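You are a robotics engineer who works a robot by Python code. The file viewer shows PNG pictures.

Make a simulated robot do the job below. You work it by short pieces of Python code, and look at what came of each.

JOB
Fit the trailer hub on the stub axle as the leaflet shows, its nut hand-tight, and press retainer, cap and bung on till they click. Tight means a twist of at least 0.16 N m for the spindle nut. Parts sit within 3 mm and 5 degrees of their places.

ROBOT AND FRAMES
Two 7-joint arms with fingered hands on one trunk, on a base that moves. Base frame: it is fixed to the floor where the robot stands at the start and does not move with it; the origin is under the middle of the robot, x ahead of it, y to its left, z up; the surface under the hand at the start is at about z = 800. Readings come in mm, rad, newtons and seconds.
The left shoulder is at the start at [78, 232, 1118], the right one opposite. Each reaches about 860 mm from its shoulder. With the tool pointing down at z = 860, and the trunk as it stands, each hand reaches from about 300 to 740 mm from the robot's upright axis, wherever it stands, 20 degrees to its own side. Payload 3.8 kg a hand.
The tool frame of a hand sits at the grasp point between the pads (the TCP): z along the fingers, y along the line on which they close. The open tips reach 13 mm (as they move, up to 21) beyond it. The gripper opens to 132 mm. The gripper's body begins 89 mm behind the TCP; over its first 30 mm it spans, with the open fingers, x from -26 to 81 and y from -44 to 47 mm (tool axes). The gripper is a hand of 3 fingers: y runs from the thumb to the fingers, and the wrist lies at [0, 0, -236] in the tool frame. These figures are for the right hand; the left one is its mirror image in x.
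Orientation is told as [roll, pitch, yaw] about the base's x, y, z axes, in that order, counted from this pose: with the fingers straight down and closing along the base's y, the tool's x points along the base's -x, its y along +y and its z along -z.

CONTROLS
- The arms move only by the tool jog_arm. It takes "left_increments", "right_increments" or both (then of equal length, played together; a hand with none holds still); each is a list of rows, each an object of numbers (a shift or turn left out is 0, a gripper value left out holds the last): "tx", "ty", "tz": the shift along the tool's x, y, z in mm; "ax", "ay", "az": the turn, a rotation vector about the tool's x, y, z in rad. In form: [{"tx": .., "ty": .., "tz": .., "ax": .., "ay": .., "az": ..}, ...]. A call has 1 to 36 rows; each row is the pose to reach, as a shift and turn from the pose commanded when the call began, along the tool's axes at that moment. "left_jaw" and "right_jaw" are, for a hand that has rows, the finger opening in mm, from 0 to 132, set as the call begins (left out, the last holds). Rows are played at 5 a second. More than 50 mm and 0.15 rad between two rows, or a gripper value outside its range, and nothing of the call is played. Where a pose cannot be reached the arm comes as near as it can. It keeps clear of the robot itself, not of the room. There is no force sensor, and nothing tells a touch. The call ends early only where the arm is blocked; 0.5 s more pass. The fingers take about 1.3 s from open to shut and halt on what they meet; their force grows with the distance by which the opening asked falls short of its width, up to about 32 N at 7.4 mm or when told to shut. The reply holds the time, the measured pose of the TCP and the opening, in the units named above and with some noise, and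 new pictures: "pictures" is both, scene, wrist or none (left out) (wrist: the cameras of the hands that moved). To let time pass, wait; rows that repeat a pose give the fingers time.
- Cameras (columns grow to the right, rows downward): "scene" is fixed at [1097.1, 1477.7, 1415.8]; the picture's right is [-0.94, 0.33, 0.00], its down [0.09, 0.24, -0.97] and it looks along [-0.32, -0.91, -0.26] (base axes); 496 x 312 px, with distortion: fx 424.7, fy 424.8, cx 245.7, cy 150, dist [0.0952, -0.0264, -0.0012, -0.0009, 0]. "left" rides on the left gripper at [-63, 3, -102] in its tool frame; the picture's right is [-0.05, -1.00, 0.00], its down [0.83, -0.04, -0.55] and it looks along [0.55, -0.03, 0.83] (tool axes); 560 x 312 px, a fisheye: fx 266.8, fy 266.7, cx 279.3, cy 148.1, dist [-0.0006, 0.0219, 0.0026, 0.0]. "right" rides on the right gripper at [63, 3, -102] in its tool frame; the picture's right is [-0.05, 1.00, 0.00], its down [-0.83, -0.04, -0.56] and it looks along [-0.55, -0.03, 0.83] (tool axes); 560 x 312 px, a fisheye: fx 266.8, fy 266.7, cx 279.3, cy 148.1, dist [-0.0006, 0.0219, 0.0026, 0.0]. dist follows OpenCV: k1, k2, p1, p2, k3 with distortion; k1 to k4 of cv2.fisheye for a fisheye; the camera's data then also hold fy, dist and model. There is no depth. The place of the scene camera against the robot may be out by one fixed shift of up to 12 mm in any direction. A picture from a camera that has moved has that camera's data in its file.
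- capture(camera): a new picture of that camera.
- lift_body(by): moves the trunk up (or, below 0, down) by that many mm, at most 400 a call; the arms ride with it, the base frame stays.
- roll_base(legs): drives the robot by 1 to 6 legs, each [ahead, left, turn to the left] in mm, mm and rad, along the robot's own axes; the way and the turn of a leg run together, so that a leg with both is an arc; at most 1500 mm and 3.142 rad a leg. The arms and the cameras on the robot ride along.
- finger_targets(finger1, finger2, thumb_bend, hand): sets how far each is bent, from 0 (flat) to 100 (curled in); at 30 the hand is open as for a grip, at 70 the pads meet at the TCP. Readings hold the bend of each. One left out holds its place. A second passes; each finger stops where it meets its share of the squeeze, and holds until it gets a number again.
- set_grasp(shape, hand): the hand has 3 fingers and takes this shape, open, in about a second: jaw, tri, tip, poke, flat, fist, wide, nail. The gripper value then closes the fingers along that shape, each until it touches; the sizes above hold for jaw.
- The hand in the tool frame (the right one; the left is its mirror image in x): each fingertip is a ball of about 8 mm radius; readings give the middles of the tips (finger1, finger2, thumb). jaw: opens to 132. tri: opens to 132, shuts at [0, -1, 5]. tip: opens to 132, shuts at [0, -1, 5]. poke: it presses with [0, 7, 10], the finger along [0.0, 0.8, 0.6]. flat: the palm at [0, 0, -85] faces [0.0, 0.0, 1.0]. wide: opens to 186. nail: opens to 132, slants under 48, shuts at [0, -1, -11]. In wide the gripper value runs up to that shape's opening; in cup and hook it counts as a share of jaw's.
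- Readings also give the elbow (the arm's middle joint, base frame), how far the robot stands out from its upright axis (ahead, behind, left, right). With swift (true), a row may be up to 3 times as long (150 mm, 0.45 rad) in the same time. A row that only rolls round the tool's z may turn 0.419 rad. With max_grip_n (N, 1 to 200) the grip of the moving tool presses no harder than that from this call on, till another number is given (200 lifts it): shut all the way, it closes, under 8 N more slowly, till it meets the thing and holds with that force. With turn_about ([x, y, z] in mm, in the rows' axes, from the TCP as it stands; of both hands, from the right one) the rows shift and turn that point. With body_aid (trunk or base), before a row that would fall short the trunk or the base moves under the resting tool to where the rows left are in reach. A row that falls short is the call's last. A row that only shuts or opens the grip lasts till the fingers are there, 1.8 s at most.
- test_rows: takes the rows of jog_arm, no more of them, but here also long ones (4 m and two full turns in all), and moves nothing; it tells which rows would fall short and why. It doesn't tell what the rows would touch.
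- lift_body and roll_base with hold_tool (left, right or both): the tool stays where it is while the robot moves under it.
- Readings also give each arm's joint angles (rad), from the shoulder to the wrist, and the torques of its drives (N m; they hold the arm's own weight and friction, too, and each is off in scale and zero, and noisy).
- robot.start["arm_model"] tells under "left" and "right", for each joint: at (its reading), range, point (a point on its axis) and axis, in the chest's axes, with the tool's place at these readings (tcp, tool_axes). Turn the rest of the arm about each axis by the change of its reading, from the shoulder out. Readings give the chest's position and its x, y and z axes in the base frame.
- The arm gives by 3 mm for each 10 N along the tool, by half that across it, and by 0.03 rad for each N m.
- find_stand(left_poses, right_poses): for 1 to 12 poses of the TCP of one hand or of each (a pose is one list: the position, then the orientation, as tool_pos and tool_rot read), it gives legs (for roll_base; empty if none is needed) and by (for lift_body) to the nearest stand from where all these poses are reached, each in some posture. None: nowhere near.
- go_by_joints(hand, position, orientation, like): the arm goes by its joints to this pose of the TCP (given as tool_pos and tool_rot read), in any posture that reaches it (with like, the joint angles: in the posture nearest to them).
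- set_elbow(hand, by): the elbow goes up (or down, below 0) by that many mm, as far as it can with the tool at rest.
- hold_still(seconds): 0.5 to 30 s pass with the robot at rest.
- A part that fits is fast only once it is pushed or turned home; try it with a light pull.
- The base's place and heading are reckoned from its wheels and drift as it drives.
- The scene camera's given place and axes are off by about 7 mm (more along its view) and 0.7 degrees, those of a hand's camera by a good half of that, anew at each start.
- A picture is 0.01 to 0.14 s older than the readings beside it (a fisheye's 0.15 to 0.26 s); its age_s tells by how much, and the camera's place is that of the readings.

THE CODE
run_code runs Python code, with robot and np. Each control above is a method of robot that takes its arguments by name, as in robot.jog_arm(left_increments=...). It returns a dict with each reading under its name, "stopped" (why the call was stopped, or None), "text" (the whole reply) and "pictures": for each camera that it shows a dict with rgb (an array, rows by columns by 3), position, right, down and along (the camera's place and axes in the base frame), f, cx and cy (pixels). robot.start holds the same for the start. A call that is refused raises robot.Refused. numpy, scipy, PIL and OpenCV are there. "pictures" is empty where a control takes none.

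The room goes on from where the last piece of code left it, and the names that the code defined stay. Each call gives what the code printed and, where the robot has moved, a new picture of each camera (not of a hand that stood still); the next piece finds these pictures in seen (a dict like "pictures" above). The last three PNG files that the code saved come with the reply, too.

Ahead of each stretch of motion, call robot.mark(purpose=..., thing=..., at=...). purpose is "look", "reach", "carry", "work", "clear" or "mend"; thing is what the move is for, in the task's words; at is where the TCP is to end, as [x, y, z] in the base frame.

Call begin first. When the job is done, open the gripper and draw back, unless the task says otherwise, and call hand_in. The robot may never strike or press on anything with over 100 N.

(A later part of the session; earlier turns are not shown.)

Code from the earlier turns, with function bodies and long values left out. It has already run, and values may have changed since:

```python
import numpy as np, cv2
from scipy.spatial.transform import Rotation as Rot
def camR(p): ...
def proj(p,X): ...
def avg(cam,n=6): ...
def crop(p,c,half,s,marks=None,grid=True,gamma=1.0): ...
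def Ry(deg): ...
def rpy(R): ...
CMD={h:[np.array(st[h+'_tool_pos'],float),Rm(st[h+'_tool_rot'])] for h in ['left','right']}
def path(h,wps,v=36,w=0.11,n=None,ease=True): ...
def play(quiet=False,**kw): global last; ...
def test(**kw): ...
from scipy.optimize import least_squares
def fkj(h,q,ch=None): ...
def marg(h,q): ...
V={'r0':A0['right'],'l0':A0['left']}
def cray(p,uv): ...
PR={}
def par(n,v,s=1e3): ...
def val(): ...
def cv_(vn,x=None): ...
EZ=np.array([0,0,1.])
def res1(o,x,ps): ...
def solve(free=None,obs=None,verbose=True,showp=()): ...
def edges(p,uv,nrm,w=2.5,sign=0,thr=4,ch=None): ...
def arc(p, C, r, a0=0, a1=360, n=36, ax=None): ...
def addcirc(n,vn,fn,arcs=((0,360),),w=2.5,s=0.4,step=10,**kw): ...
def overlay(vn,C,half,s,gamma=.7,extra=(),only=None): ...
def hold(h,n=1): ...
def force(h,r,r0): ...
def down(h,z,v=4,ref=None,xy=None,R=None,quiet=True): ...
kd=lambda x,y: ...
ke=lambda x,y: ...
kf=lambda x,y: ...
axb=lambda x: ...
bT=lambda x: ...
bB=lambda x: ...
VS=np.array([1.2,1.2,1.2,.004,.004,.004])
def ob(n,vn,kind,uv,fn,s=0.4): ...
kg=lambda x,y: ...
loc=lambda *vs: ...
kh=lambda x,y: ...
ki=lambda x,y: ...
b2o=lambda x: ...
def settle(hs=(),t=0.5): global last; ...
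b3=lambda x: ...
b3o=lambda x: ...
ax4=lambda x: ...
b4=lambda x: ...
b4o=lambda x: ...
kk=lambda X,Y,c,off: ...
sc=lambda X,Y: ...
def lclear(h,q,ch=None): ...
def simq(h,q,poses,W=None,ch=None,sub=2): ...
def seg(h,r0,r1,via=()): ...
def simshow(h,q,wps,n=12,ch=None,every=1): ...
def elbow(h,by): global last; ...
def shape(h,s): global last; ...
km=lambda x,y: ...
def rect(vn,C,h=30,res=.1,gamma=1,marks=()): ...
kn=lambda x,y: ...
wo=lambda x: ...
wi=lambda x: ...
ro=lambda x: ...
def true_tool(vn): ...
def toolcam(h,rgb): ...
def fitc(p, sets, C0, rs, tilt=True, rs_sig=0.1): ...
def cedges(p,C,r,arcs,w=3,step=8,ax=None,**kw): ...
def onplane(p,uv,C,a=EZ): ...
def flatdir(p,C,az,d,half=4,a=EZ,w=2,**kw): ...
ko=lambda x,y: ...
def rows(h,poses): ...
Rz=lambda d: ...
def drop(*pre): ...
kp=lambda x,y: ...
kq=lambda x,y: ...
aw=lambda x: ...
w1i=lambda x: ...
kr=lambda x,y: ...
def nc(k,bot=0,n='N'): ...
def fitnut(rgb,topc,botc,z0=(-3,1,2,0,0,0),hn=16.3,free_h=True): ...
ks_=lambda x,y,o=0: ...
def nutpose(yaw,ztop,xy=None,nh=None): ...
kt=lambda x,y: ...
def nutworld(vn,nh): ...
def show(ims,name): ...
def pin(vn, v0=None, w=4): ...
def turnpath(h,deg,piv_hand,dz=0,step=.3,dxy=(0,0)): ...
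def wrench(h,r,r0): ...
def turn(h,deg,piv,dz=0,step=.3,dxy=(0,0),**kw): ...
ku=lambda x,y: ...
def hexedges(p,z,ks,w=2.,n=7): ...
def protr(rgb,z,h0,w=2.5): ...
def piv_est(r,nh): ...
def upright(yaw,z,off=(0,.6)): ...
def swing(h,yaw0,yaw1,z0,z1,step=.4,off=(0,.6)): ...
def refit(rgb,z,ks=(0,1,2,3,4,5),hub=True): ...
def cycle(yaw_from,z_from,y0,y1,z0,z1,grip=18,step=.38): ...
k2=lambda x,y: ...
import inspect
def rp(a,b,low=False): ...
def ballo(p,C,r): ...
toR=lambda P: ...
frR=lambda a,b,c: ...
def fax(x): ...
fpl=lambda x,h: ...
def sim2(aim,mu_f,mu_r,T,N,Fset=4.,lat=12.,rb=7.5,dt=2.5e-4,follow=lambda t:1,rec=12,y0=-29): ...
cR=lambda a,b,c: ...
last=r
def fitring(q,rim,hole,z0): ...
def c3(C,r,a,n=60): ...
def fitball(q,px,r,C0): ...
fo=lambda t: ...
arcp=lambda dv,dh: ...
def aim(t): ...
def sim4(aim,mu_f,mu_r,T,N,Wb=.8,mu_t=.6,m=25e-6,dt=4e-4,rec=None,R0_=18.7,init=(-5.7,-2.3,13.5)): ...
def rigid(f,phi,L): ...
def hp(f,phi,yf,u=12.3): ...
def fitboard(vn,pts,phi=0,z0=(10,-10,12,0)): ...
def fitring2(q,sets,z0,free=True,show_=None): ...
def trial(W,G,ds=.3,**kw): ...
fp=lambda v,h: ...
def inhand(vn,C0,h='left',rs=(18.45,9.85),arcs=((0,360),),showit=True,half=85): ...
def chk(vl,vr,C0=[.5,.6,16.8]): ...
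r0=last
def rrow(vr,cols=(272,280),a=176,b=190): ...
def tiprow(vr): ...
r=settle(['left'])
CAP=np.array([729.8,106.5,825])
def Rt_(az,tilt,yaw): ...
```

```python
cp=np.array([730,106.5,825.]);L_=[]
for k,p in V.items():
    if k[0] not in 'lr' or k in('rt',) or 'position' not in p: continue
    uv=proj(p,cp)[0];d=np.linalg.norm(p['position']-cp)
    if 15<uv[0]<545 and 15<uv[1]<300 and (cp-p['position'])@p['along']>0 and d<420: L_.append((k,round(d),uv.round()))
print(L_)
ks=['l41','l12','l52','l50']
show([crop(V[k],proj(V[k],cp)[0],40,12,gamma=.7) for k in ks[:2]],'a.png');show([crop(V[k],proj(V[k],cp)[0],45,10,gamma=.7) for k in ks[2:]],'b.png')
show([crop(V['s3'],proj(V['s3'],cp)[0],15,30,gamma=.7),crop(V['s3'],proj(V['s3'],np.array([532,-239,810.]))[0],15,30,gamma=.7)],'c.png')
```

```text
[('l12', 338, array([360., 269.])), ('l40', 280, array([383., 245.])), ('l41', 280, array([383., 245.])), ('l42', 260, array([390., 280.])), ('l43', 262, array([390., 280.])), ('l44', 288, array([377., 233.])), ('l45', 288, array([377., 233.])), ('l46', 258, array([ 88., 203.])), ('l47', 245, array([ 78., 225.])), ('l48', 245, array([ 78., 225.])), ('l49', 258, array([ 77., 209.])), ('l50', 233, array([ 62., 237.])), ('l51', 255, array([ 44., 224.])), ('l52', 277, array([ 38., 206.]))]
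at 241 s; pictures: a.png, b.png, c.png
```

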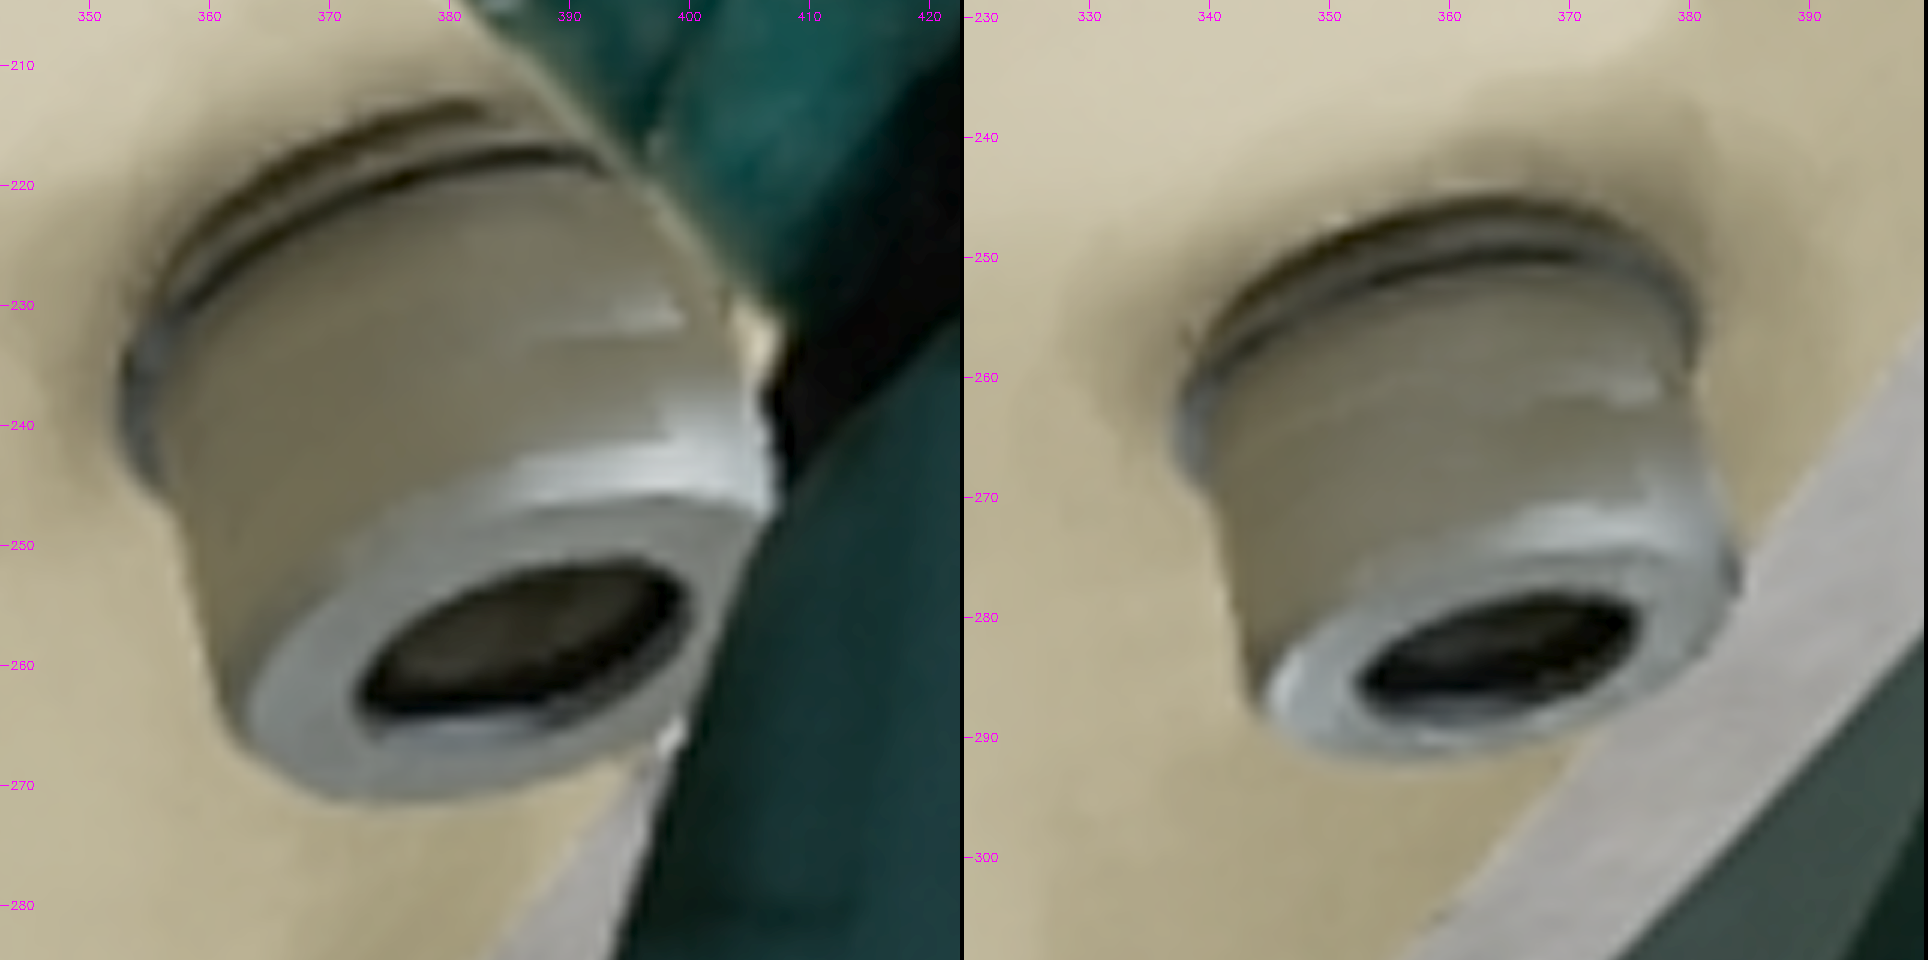

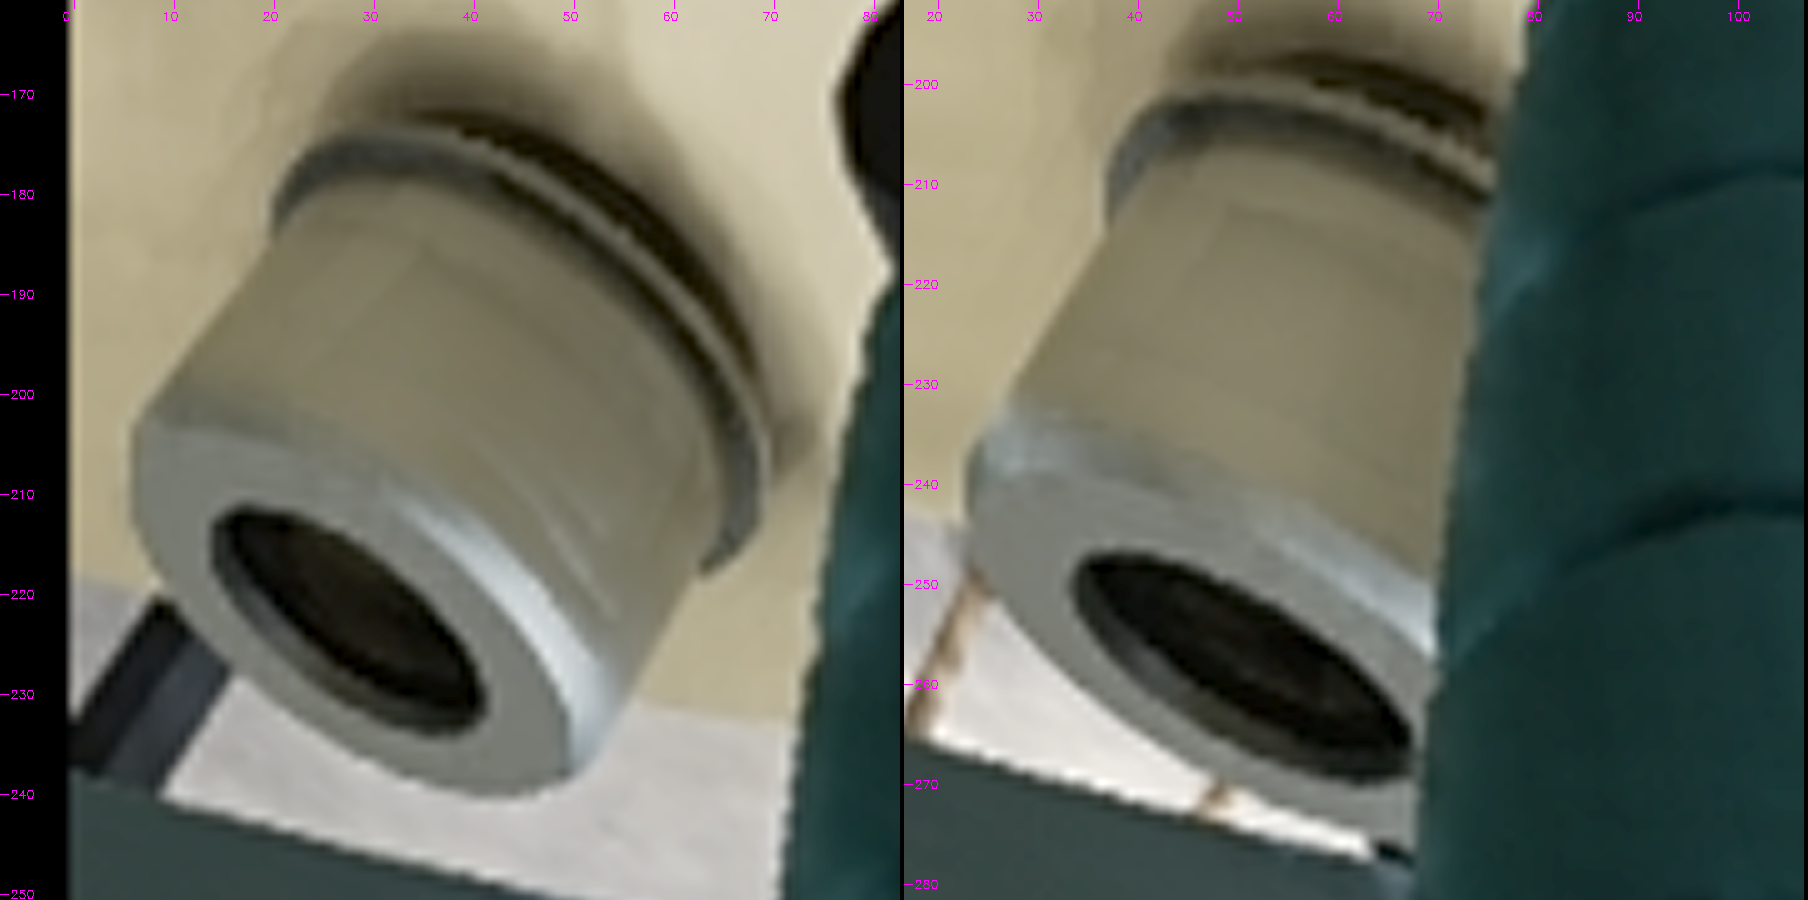

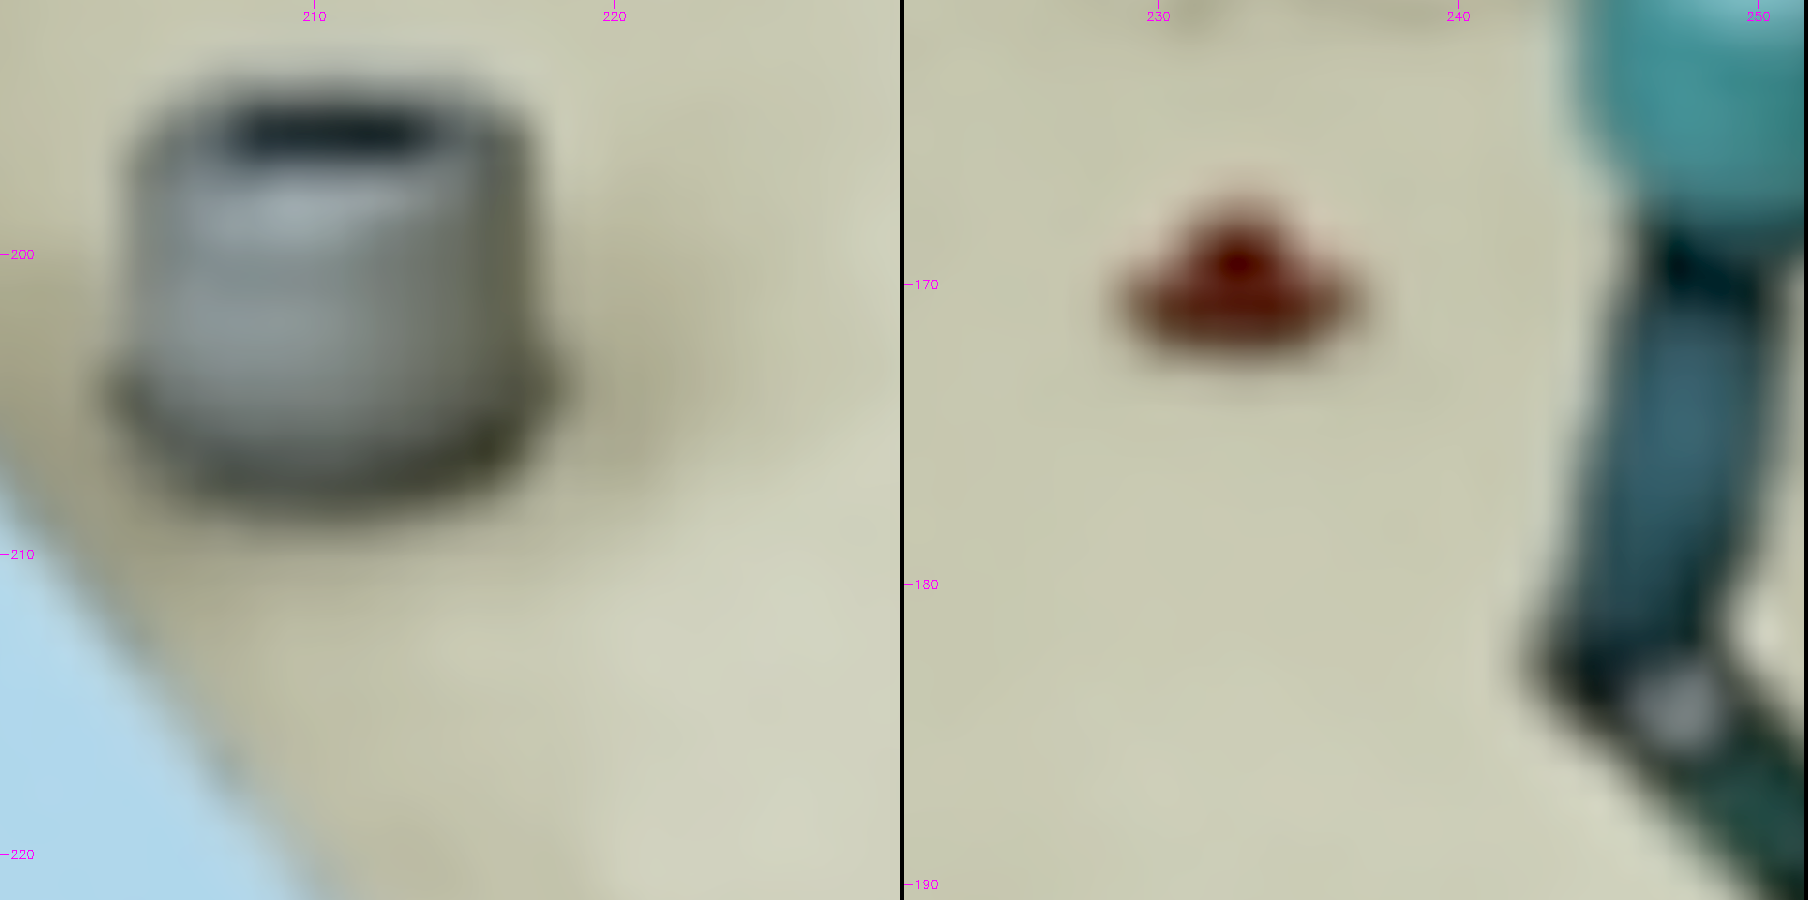

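```python
par('CP',[730,106.5,842.5],10);par('CG',[14,22,27.3,31,24,42],[3,3,3,6,3,3])  # r hole, r top, r bead, bead depth, r spigot, height
fh=lambda x:(x['CP'],x['CG'][0]);ft=lambda x:(x['CP'],x['CG'][1]);fb=lambda x:(x['CP']-EZ*x['CG'][3],x['CG'][2]);fs=lambda x:(x['CP']-EZ*x['CG'][5],x['CG'][4])
D={'l52':{'ch':[(13.7,215),(15.5,211.7),(20,211),(28,214),(35,220),(40,227),(41.2,231),(38,234),(31,233.5),(23,229),(17,222)],
          'ct':[(6,210),(9,218),(15,226.5),(24,234),(34,239),(43,240.5),(49,238),(49.5,233),(46,226),(40,218)],
          'cb':[(20,183),(22,177.5),(27,174.7),(35,174.5),(43,177),(52,183.5),(60,191.5),(66,200),(68.7,209),(67,215)],
          'cs':[(36,171.8),(44,173),(52,177),(60,184),(65.5,191.5)]},
   'l41':{'ch':[(372,262),(376,257),(384,252.7),(393,251),(399,253),(400,257),(395,262),(386,266),(377,266.5)],
          'ct':[(363,265),(367,270),(375,271.7),(385,270.5),(394,268),(368,256.5),(380,249),(395,245.8)],
          'cb':[(352.5,240),(353,234),(358,228),(366,222),(376,217.7),(386,216),(354.5,245)],
          'cs':[(357,227),(363,220),(372,215),(381,212.8)]},
   'l12':{'ch':[(352.3,286),(356,281.5),(363,278.7),(371,277.7),(376,280),(374,284.5),(367,288),(358,289.5)],
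          'ct':[(345,287),(349,291.5),(357,292.5),(367,290.7),(377,286.5),(382,281),(352,279),(362,275.3),(373,274.3)],
          'cb':[(337.3,266),(338,261),(344,255),(353,250.7),(364,248.7),(374,249.7),(380,254)],
          'cs':[(342,255),(350,248.3),(361,245),(371,246)]},
   'l50':{'ch':[(33.5,249.5),(36,246.7),(43,246.7),(52,250),(61,256.5),(67,264),(63,270),(54,269),(44,264),(36,256)],
          'cb':[(37,212),(38,206),(43,201.7),(51,201),(61,203),(72,208)],'cs':[(56,197),(64,198),(73,202)]}}
for vn,dd in D.items():
    for k,uv in dd.items(): ob(k,vn,'circ',np.array(uv,float),{'ch':fh,'ct':ft,'cb':fb,'cs':fs}[k],.7)
obs=[k+'@'+vn for vn,dd in D.items() for k in dd]
solve(['CP','CG','v_l52','v_l50'],obs,True,['CP','CG'])
x=val()
show([overlay('l52',x['CP']-EZ*20,45,10,.7,only='c'),overlay('l41',x['CP']-EZ*20,40,11,.7,only='c')],'a.png')
```

```text
rms {'ch@l52': 0.3, 'ct@l52': 0.28, 'cb@l52': 0.28, 'cs@l52': 0.2, 'ch@l41': 0.34, 'ct@l41': 0.21, 'cb@l41': 0.29, 'cs@l41': 0.3, 'ch@l12': 0.26, 'ct@l12': 0.3, 'cb@l12': 0.28, 'cs@l12': 0.45, 'ch@l50': 0.49, 'cb@l50': 0.13, 'cs@l50': 0.3}
CP [730.31 107.78 841.51] +- [1.06 1.69 1.01]
CG [14.33 22.8  27.68 31.85 22.88 40.6 ] +- [0.24 0.32 0.33 0.41 1.08 1.01]
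at 241 s; pictures: a.png
```

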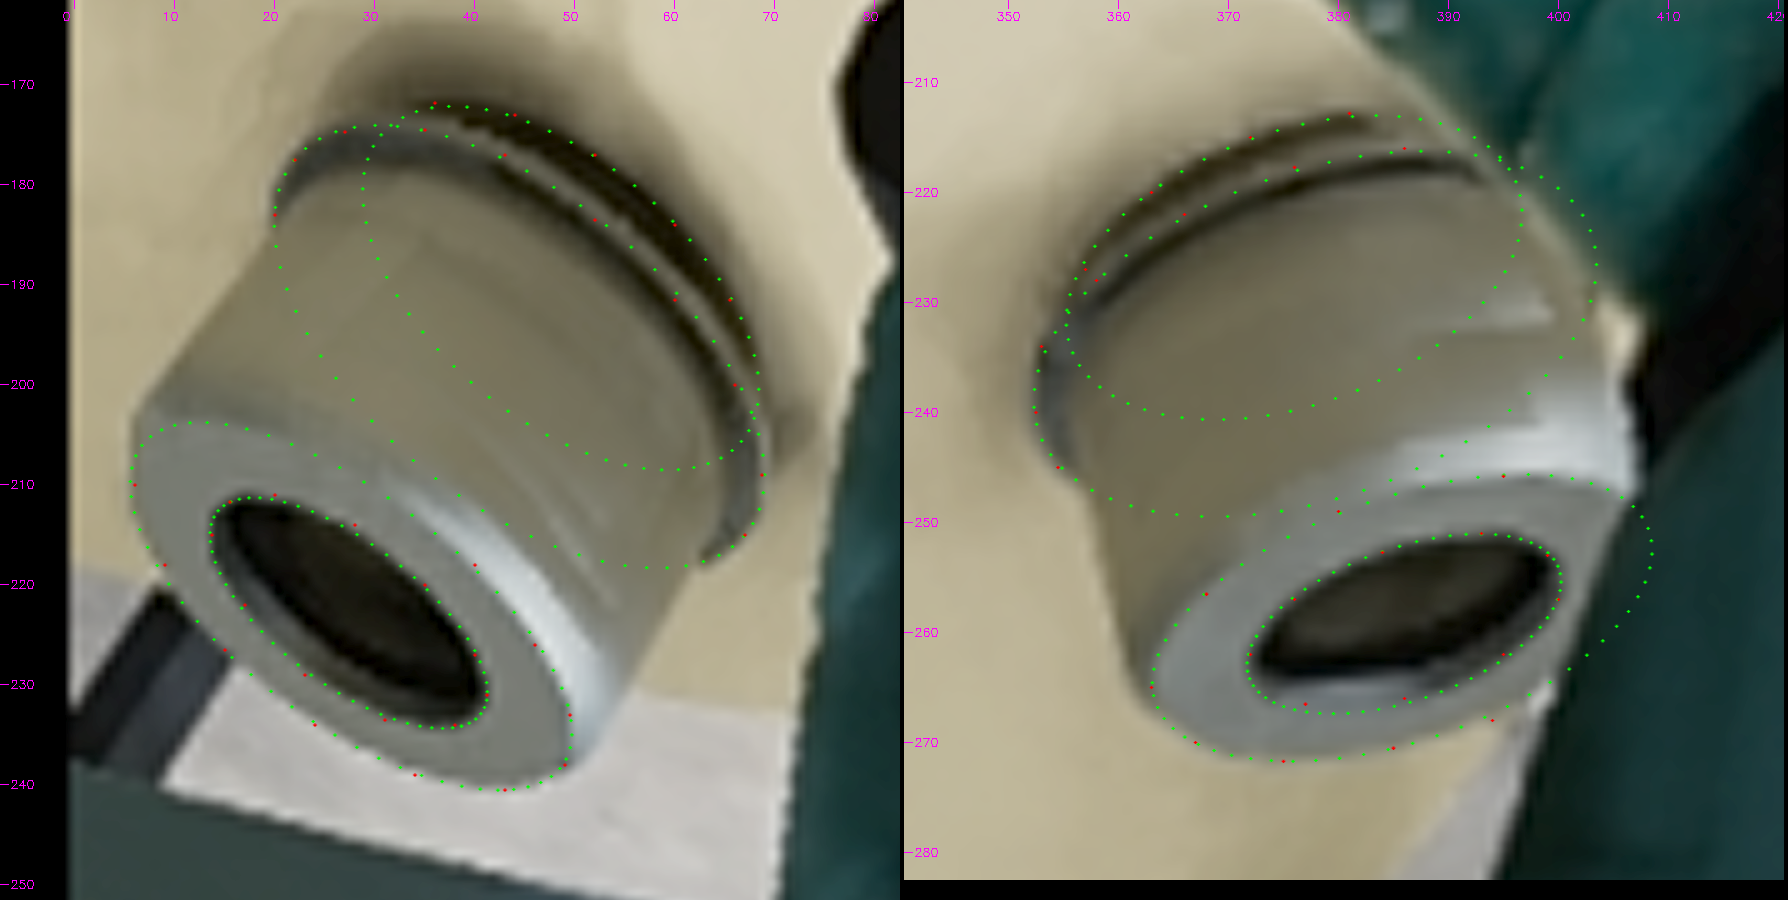

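```python
def hubclear(h,q,ch=None):
    p,R,J,_=fkj(h,q,ch);pts=np.vstack([np.linspace(J[2],J[3],8),np.linspace(J[3],J[4],4),np.linspace(J[4],J[5],14),np.linspace(J[5],p-R[:,2]*90,6)])
    return np.linalg.norm(pts-np.array([365,-105,975]),axis=1).min()
def simshow2(h,q,wps,n=10):
    pp=path(h,wps,n=n*5,ease=False);qs=simq(h,q,pp)
    for (P,Rt),q in list(zip(pp,qs))[4::5]:
        J=fkj(h,q)[2];print('  ',P.round(),q,'elb',J[3].round(),'wr',J[5].round(),'leaf %.0f hub %.0f'%(lclear(h,q),hubclear(h,q)),'marg %.2f'%marg(h,q).min(),'err %.1f'%np.linalg.norm(fkj(h,q)[0]-P))
    return qs[-1]
qr=np.array(last['right_joint angles'])
CPc=val()['CP'].copy()
def grasp_pose(C,zc,az,tl):
    R=Rt_(az,tl,az);return (np.array([C[0],C[1],zc])-5*R[:,2],R)
for az,tl in [(32,40),(32,44)]:
    Pg,Rg=grasp_pose(CPc,825.5,az,tl)
    wps=[((470,-235,1005),Rt_(75,27,75)),((610,-90,950),Rt_(50,36,50)),(Pg-Rg[:,2]*60,Rg),(Pg,Rg)]
    print(az,tl);qe=simshow2('right',qr,wps)
    print(test(right=path('right',wps,v=40))['text'][:300])
```

```text
32 40
   [ 426. -238. 1005.] [ 1.99  1.75 -1.32  2.09 -0.99  1.27  0.89] elb [ 185. -527. 1202.] wr [ 411. -333. 1221.] leaf 306 hub 211 marg 0.42 err 0.0
   [ 477. -234. 1005.] [ 1.97  1.67 -1.34  1.96 -1.02  1.19  0.98] elb [ 209. -518. 1197.] wr [ 447. -338. 1215.] leaf 301 hub 225 marg 0.56 err 0.0
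   [ 522. -208.  996.] [ 1.97  1.56 -1.37  1.88 -1.1   1.09  1.12] elb [ 241. -503. 1192.] wr [ 474. -316. 1201.] leaf 278 hub 223 marg 0.63 err 0.0
   [ 562. -162.  978.] [ 1.97  1.41 -1.41  1.83 -1.23  0.97  1.34] elb [ 281. -477. 1184.] wr [ 497. -270. 1178.] leaf 239 hub 214 marg 0.68 err 0.0
   [ 597. -109.  958.] [ 1.99  1.25 -1.46  1.78 -1.4   0.86  1.61] elb [ 319. -442. 1176.] wr [ 515. -217. 1151.] leaf 203 hub 214 marg 0.74 err 0.0
   [626. -61. 940.] [ 2.01  1.09 -1.51  1.69 -1.56  0.8   1.85] elb [ 351. -401. 1169.] wr [ 530. -164. 1129.] leaf 177 hub 218 marg 0.82 err 0.0
   [649.  -5. 922.] [ 2.02  0.9  -1.54  1.57 -1.71  0.78  2.08] elb [ 379. -348. 1160.] wr [ 541. -102. 1109.] leaf 141 hub 213 marg 0.92 err 0.0
   [671.  48. 901.] [ 2.03  0.7  -1.57  1.41 -1.82  0.78  2.25] elb [ 397. -289. 1144.] wr [ 552.  -40. 1085.] leaf 105 hub 196 marg 0.75 err 0.0
   [696.  86. 875.] [ 2.    0.52 -1.59  1.2  -1.89  0.76  2.34] elb [ 403. -236. 1121.] wr [ 567.    6. 1056.] leaf 93 hub 176 marg 0.66 err 0.0
   [728. 106. 829.] [ 1.92  0.34 -1.57  0.85 -1.8   0.69  2.13] elb [ 398. -185. 1080.] wr [ 599.   26. 1010.] leaf 106 hub 130 marg 0.74 err 0.0
every row is in reach
right fingertips at the last pose, as now bent (base frame): [[704.0, 132.0, 818.0], [720.0, 141.0, 833.0], [748.0, 78.0, 826.0]]
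every row is in reach
right fingertips at the last pose, as now bent (base frame): [[704.0, 132.0, 818.0], [720.0, 141.0, 833.0], [748.0, 78.0, 826.0]]
32 44
   [ 425. -238. 1005.] [ 1.99  1.75 -1.32  2.09 -0.99  1.27  0.89] elb [ 184. -527. 1202.] wr [ 411. -333. 1221.] leaf 306 hub 210 marg 0.42 err 0.0
   [ 477. -234. 1005.] [ 1.97  1.67 -1.34  1.96 -1.02  1.19  0.98] elb [ 209. -518. 1197.] wr [ 447. -338. 1215.] leaf 301 hub 225 marg 0.56 err 0.0
   [ 522. -208.  996.] [ 1.97  1.56 -1.36  1.88 -1.09  1.1   1.12] elb [ 241. -503. 1192.] wr [ 474. -316. 1201.] leaf 278 hub 223 marg 0.63 err 0.0
   [ 562. -162.  979.] [ 1.97  1.41 -1.4   1.83 -1.23  0.97  1.34] elb [ 281. -477. 1184.] wr [ 497. -271. 1178.] leaf 240 hub 214 marg 0.68 err 0.0
   [ 597. -110.  958.] [ 1.99  1.25 -1.46  1.78 -1.4   0.86  1.61] elb [ 319. -442. 1176.] wr [ 515. -218. 1152.] leaf 204 hub 214 marg 0.74 err 0.0
   [625. -62. 940.] [ 2.    1.09 -1.51  1.7  -1.57  0.78  1.86] elb [ 349. -404. 1168.] wr [ 527. -167. 1128.] leaf 178 hub 216 marg 0.81 err 0.0
   [647.  -7. 921.] [ 2.01  0.92 -1.54  1.61 -1.76  0.75  2.12] elb [ 376. -355. 1157.] wr [ 535. -107. 1103.] leaf 141 hub 207 marg 0.88 err 0.0
   [668.  46. 899.] [ 2.    0.73 -1.56  1.47 -1.93  0.74  2.34] elb [ 395. -301. 1139.] wr [ 541.  -48. 1075.] leaf 102 hub 186 marg 0.66 err 0.0
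   [693.  85. 871.] [ 1.97  0.56 -1.57  1.28 -2.05  0.73  2.47] elb [ 403. -251. 1113.] wr [ 553.   -2. 1041.] leaf 88 hub 166 marg 0.53 err 0.0
   [727. 106. 829.] [ 1.9   0.38 -1.57  0.95 -1.95  0.63  2.27] elb [ 400. -200. 1076.] wr [588.  19. 999.] leaf 110 hub 134 marg 0.73 err 0.0
every row is in reach
right fingertips at the last pose, as now bent (base frame): [[705.0, 132.0, 817.0], [719.0, 141.0, 834.0], [748.0, 78.0, 826.0]]
every row is in reach
right fingertips at the last pose, as now bent (base frame): [[705.0, 132.0, 817.0], [719.0, 141.0, 834.0], [748.0, 78.0, 826.0]]
at 241 s; pictures: scene
```

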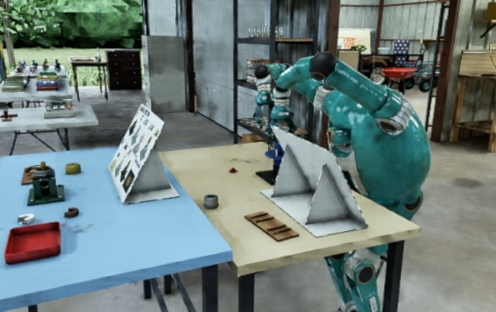

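```python
AZ,TL=32,39
Pg,Rg=grasp_pose(CPc,825.5,AZ,TL)
robot.mark(purpose='clear',thing='retainer',at=[357,-30,1060])
pl=hold('left',1)+path('left',[((365,-104,1000),None),((357,-30,1060),None)],v=25)
r=play(left=pl,left_jaw=56)
V['r47']=avg('right',4)
robot.mark(purpose='reach',thing='cap',at=Pg.round(1).tolist())
wps=[((470,-235,1005),Rt_(75,27,75)),((610,-90,950),Rt_(50,36,50)),(Pg-Rg[:,2]*62,Rg)]
pr_=path('right',wps,v=38);print(len(pr_))
r=play(right=pr_,right_jaw=76)
r=settle(['left','right']);print(r['right_fingertips'])
V['r48']=avg('right',6);V['l67']=avg('left',6)
show([crop(V['r48'],(280,120),100,5,gamma=.7),crop(V['l67'],(280,150),60,8,gamma=.7)],'a.png')
```

```text
left pos [ 358.4  -31.3 1059.9] err [ 1.4 -1.3 -0.1] rpy° [ 0.11  0.11 95.23] w 54.2 bend [55.0, 55.0, 42.0]
   q [2.681, 0.761, -1.632, 1.843, -0.867, 1.37, 1.597] tq [12.26, 3.29, 3.82, -3.01, 0.04, 0.11, -0.03] elb [314.4, 266.2, 1339.6]
   t 243.7 stopped None chest [34.3, 0.9, 1102.3]
18
right pos [694.3  84.6 877.6] err [-0.25 -0.84  0.03] rpy° [  0.06 -38.79  31.86] w 74.7 bend [47.0, 47.0, 48.0]
   q [1.972, 0.52, -1.518, 1.185, -1.895, 0.819, 2.3] tq [19.98, 5.46, 5.9, -0.5, -0.33, -0.29, 0.01] elb [403.3, -236.8, 1114.4]
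   t 247.7 stopped None chest [34.2, 1.0, 1102.8]
left pos [ 358.4  -31.1 1059.8] err [ 1.4 -1.1 -0.2] rpy° [ 0.11  0.11 95.23] w 54.2 bend [55.0, 55.0, 42.0]
   q [2.679, 0.761, -1.632, 1.843, -0.867, 1.37, 1.597] tq [11.83, 3.79, 3.84, -2.81, -0.02, 0.04, 0.01] elb [314.9, 264.1, 1336.8]
right pos [694.5  84.3 878. ] err [-0.05 -1.14  0.43] rpy° [  0.06 -38.79  31.91] w 74.7 bend [47.0, 47.0, 48.0]
   q [1.972, 0.522, -1.518, 1.187, -1.897, 0.819, 2.302] tq [19.56, 5.75, 6.11, -0.6, -0.29, -0.39, -0.04] elb [403.3, -236.8, 1114.4]
   t 248.2 stopped None chest [34.2, 1.0, 1102.8]
[[12.2, 46.1, 4.2], [-11.6, 45.0, 4.5], [-0.7, -47.9, 4.2]]
at 248 s; pictures: scene, right, left, a.png
```

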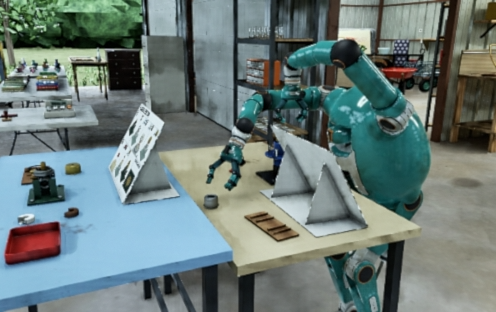

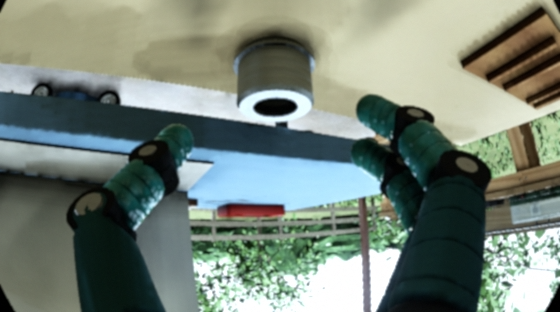

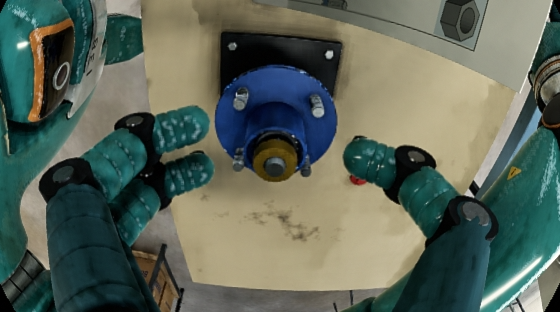

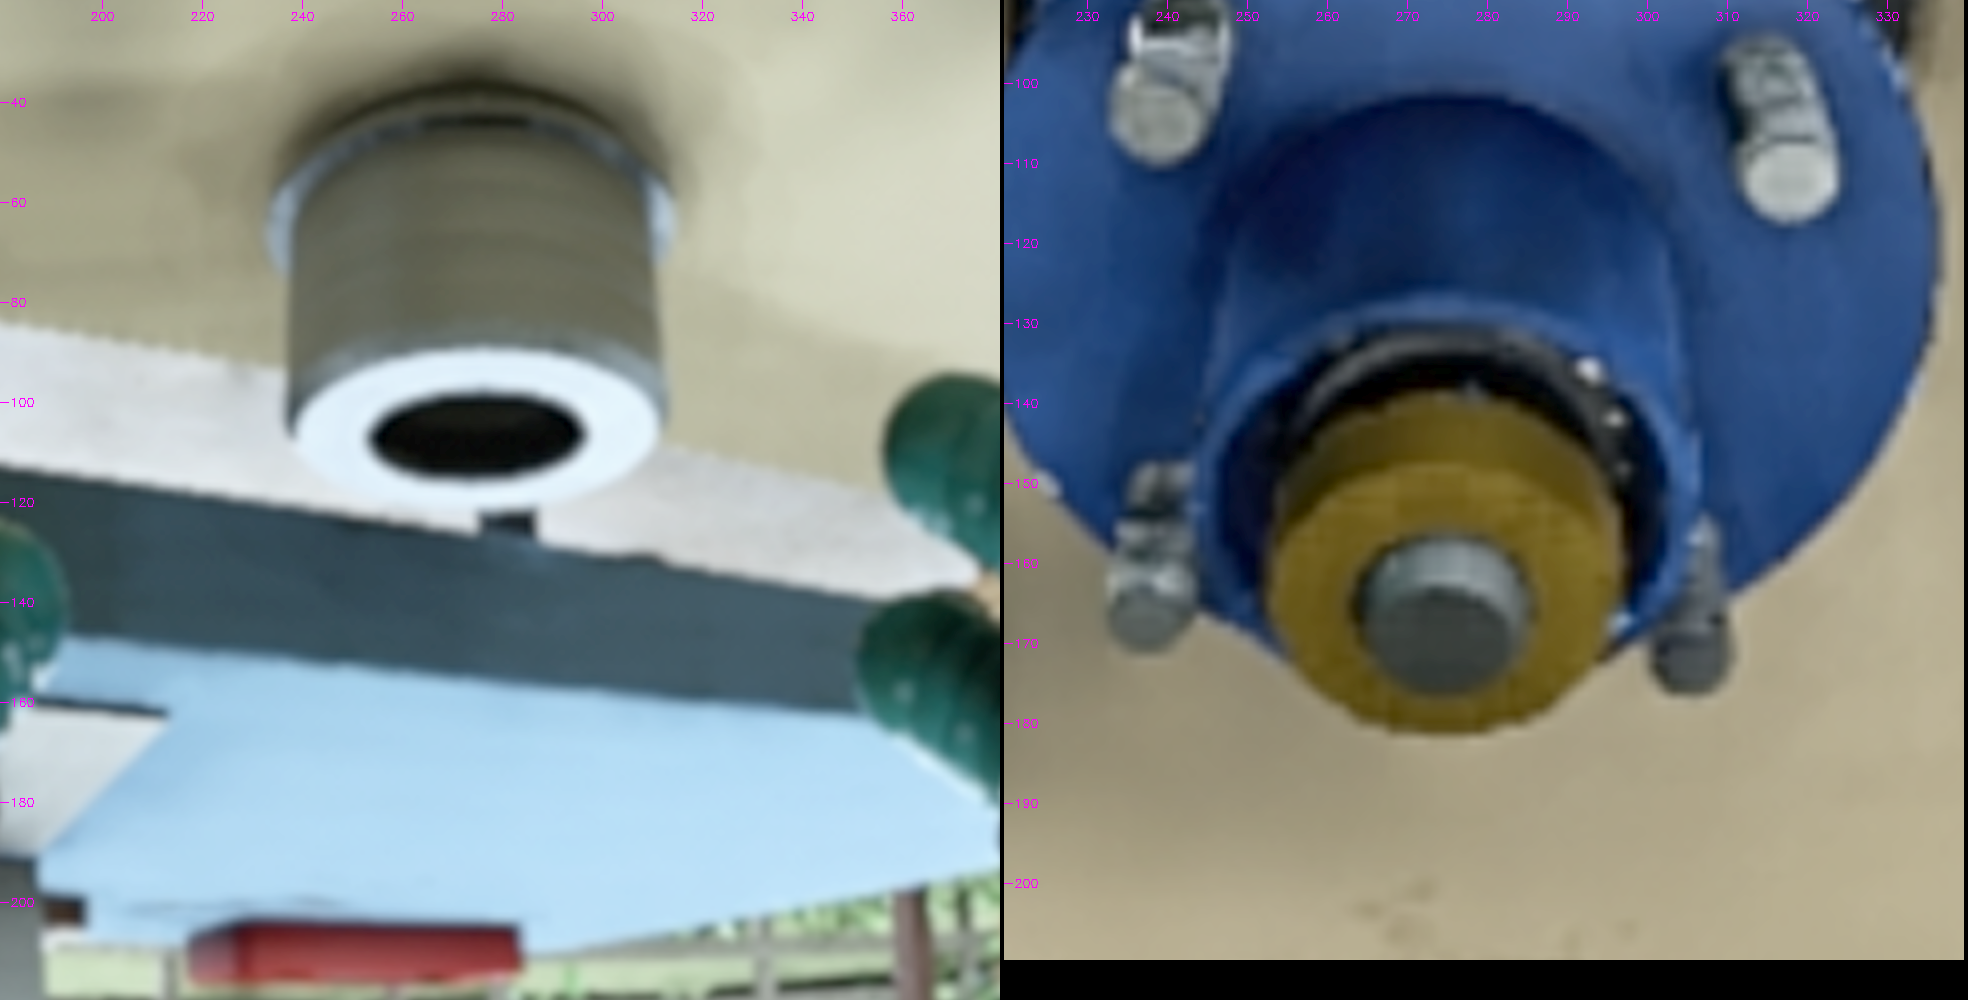

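```python
par('v_r48',np.zeros(6),VS.copy())
obs=[k+'@'+vn for vn,dd in D.items() for k in dd]+['ch@r48','ct@r48','cb@r48']
for ww in [5,2]:
    addcirc('ch','r48',fh,[(0,360)],w=ww,s=.4);addcirc('ct','r48',ft,[(0,360)],w=min(ww,3),s=.4,sign=-1)
    ob('cb','r48','circ',np.array([(233.3,66),(234,60),(240,53),(314.7,63),(313.5,58),(307,51),(236,73),(312,71)],float),fb,.7)
    solve(['CP','CG','v_r48','v_l52','v_l50'],obs,ww==2,['CP','CG','v_r48'] if ww==2 else [])
x=val();Pt,Rt=true_tool('r48');print('tool',Pt,'cmd',CMD['right'][0],'cap in cmd frame',x['CP']-(Pt-CMD['right'][0]))
show([overlay('r48',x['CP']-EZ*15,55,12,.7,extra=[c3(x['CP']-EZ*4,24.6,EZ),c3(x['CP']-EZ*31.5,24.6,EZ),c3(x['CP']-EZ*41,23,EZ)])],'a.png')
```

```text
rms {'ch@l52': 0.39, 'ct@l52': 0.4, 'cb@l52': 0.33, 'cs@l52': 0.18, 'ch@l41': 0.22, 'ct@l41': 0.3, 'cb@l41': 0.25, 'cs@l41': 0.25, 'ch@l12': 0.33, 'ct@l12': 0.35, 'cb@l12': 0.35, 'cs@l12': 0.41, 'ch@l50': 0.62, 'cb@l50': 0.12, 'cs@l50': 0.33, 'ch@r48': 0.27, 'ct@r48': 0.25, 'cb@r48': 0.44}
CP [729.91 108.64 841.93] +- [0.58 0.88 0.55]
CG [13.95 23.13 27.81 31.52 22.79 40.43] +- [0.14 0.17 0.21 0.29 1.05 0.97]
v_r48 [-0.98  0.85  0.84 -1.16 -2.52 -2.47] +- [0.98 0.65 0.88 3.19 3.74 3.31]
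tool [694.8   86.49 877.93] cmd [694.55  85.44 877.57] cap in cmd frame [729.67 107.59 841.57]
at 248 s; pictures: a.png
```

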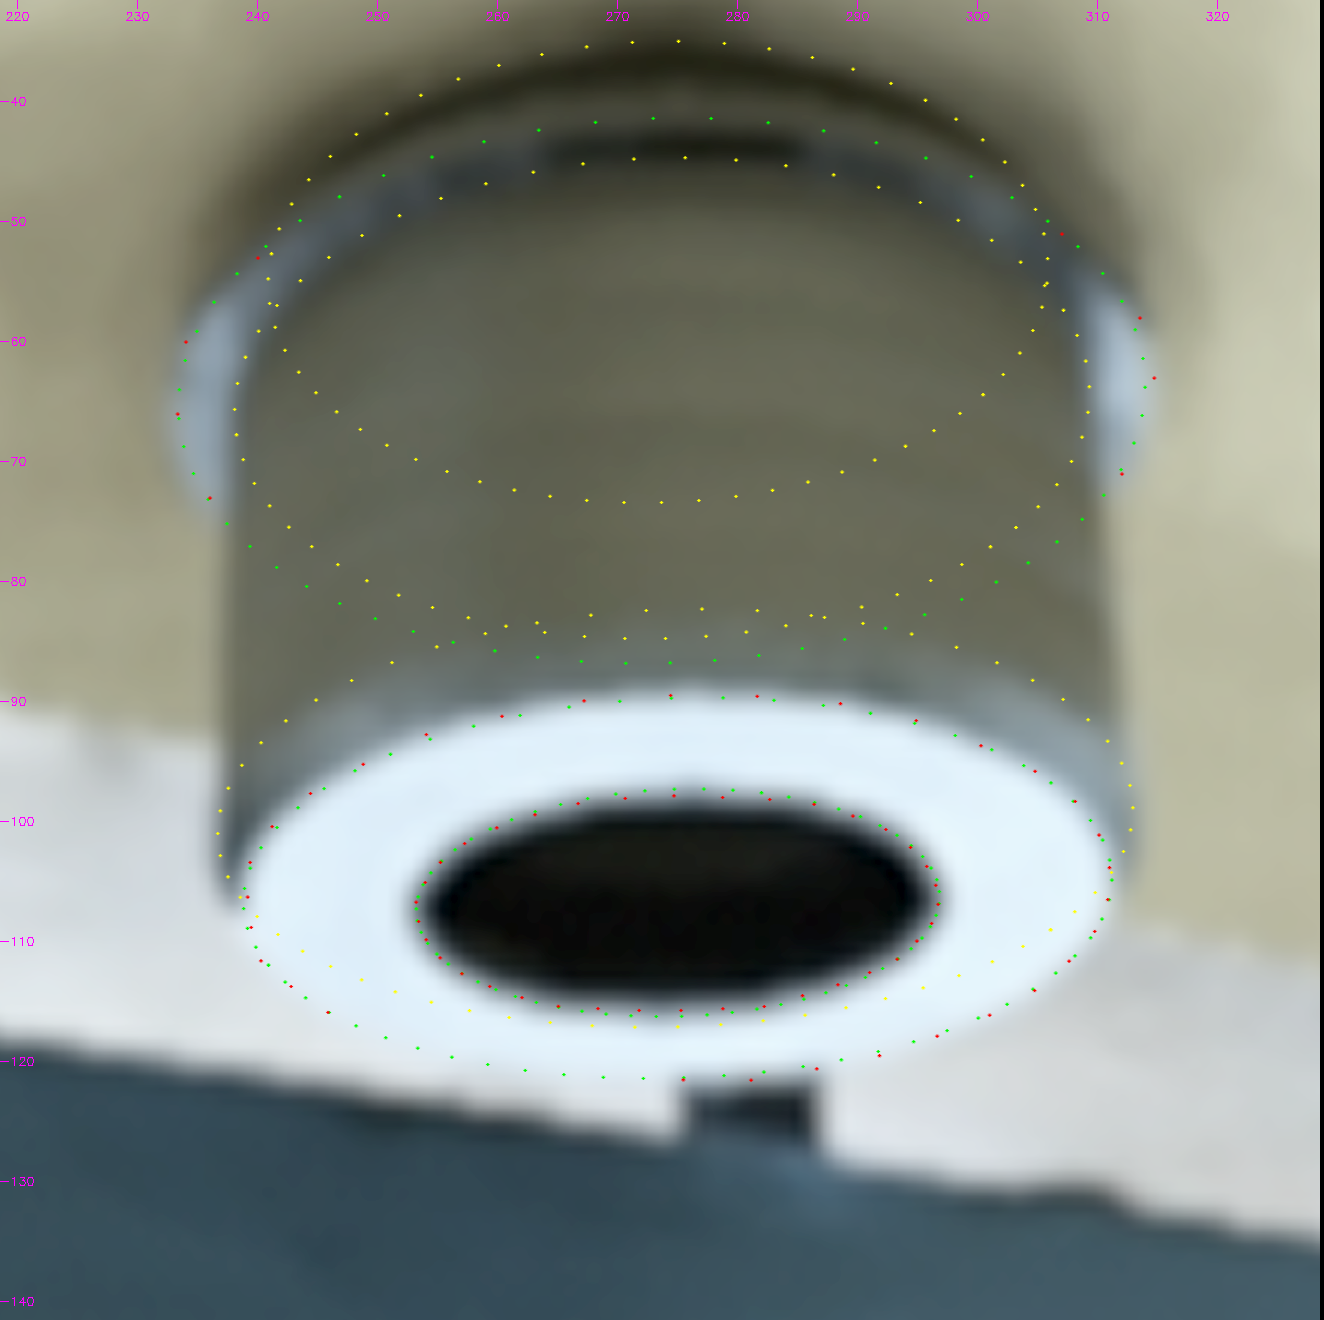

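```python
Pg,Rg=grasp_pose(np.array([729.7,107.6]),825.0,AZ,TL);r0=last
r=play(right=path('right',[(Pg,Rg)],v=14),right_jaw=66)
r=settle(['right']);print(r['right_fingertips'],force('right',r,r0))
V['r49']=avg('right',6)
def capfit(vn,C0,a0=EZ,p=None,free_r=False,w=(5,3,2),arcs_t=((0,360),),bead=True):
    p=p or cv_(vn);g=val()['CG'];C0=np.array(C0,float);a=np.array(a0,float);ps={'v':(p['position'],camR(p))};V['v']=p
    e1_=np.cross(a,[0.3,1,0]);e1_/=np.linalg.norm(e1_);e2_=np.cross(a,e1_);z=np.r_[C0,0,0]
    AX=lambda z:(lambda n:n/np.linalg.norm(n))(np.array(a0,float)+z[3]*e1_+z[4]*e2_)
    for ww in w:
        a=AX(z);S=[(edges(p,*arc(p,z[:3],g[0],0,360,36,a),w=ww),0,g[0])]
        S.append((np.vstack([edges(p,*arc(p,z[:3],g[1],a0_,a1_,int((a1_-a0_)/9),a),w=min(ww,3),sign=-1) for a0_,a1_ in arcs_t]),0,g[1]))
        if bead is not False and bead is not True: S.append((np.array(bead,float),g[3],g[2]))
        rc=[cray(p,s[0]) for s in S]
        def f(z):
            a=AX(z);return np.concatenate([res1(('v','circ',r,lambda x,s=s:(z[:3]-a*s[1],s[2],a),1,None),None,ps)/.3/np.sqrt(max(1,len(r)/10)) for r,s in zip(rc,S)]+[z[3:5]/.1])
        s=least_squares(f,z,loss='soft_l1');z=s.x
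    a=AX(z);sd=np.sqrt(np.diag(np.linalg.inv(s.jac.T@s.jac)))
    mk=[(proj(p,c3(z[:3]-a*d,r_,a)),(0,255,0)) for d,r_ in [(0,g[0]),(0,g[1]),(g[3],g[2]),(g[5],g[4])]]+[s_[0] for s_ in S]
    return z[:3],a,sd,mk,p
C,a,sd,mk,p=capfit('r49',val()['CP']) if 'v_r49' in PR else (par('v_r49',np.zeros(6),VS.copy()),capfit('r49',val()['CP']))[1]
Pt,Rt=true_tool('r49');print(C,a,sd,'tool',Pt,'in hand',Rt.T@(C-Pt),Rt.T@a,'tips rel top',[(Pt+Rt@np.array(t)-C).round(1) for t in r['right_fingertips']])
show([crop(p,(280,135),90,9,mk,gamma=.7)],'a.png')
```

```text
right pos [726.9 105.5 828.4] err [-0.13 -0.43 -0.49] rpy° [  0.06 -38.79  31.91] w 65.4 bend [50.0, 50.0, 50.0]
   q [1.895, 0.325, -1.496, 0.831, -1.826, 0.737, 2.089] tq [19.92, 5.58, 4.52, -0.35, -0.26, -0.52, 0.04] elb [399.0, -183.8, 1074.6]
   t 249.7 stopped None chest [34.1, 1.1, 1102.8]
right pos [726.9 105.4 828.4] err [-0.13 -0.53 -0.49] rpy° [  0.06 -38.79  31.91] w 65.4 bend [50.0, 50.0, 50.0]
   q [1.897, 0.325, -1.497, 0.833, -1.827, 0.737, 2.091] tq [20.23, 5.57, 4.78, -0.37, -0.2, -0.42, 0.0] elb [399.0, -183.8, 1074.6]
   t 250.2 stopped None chest [34.2, 1.0, 1102.8]
[[11.8, 41.1, 4.6], [-12.6, 40.3, 5.9], [0.5, -42.0, 4.2]] [ 0.05 -0.28  0.4 ]
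[729.57 108.59 841.29] [-0.   -0.01  1.  ] [0.49 0.25 0.13 0.   0.  ] tool [726.5  107.28 828.17] in hand [-10.78  -0.48  -8.19] [-0.62 -0.   -0.78] tips rel top [array([-30.1,  30.3, -24. ]), array([-12.8,  40.1,  -9.8]), array([ 20.9, -35.8, -16.8])]
at 250 s; pictures: scene, right, a.png
```

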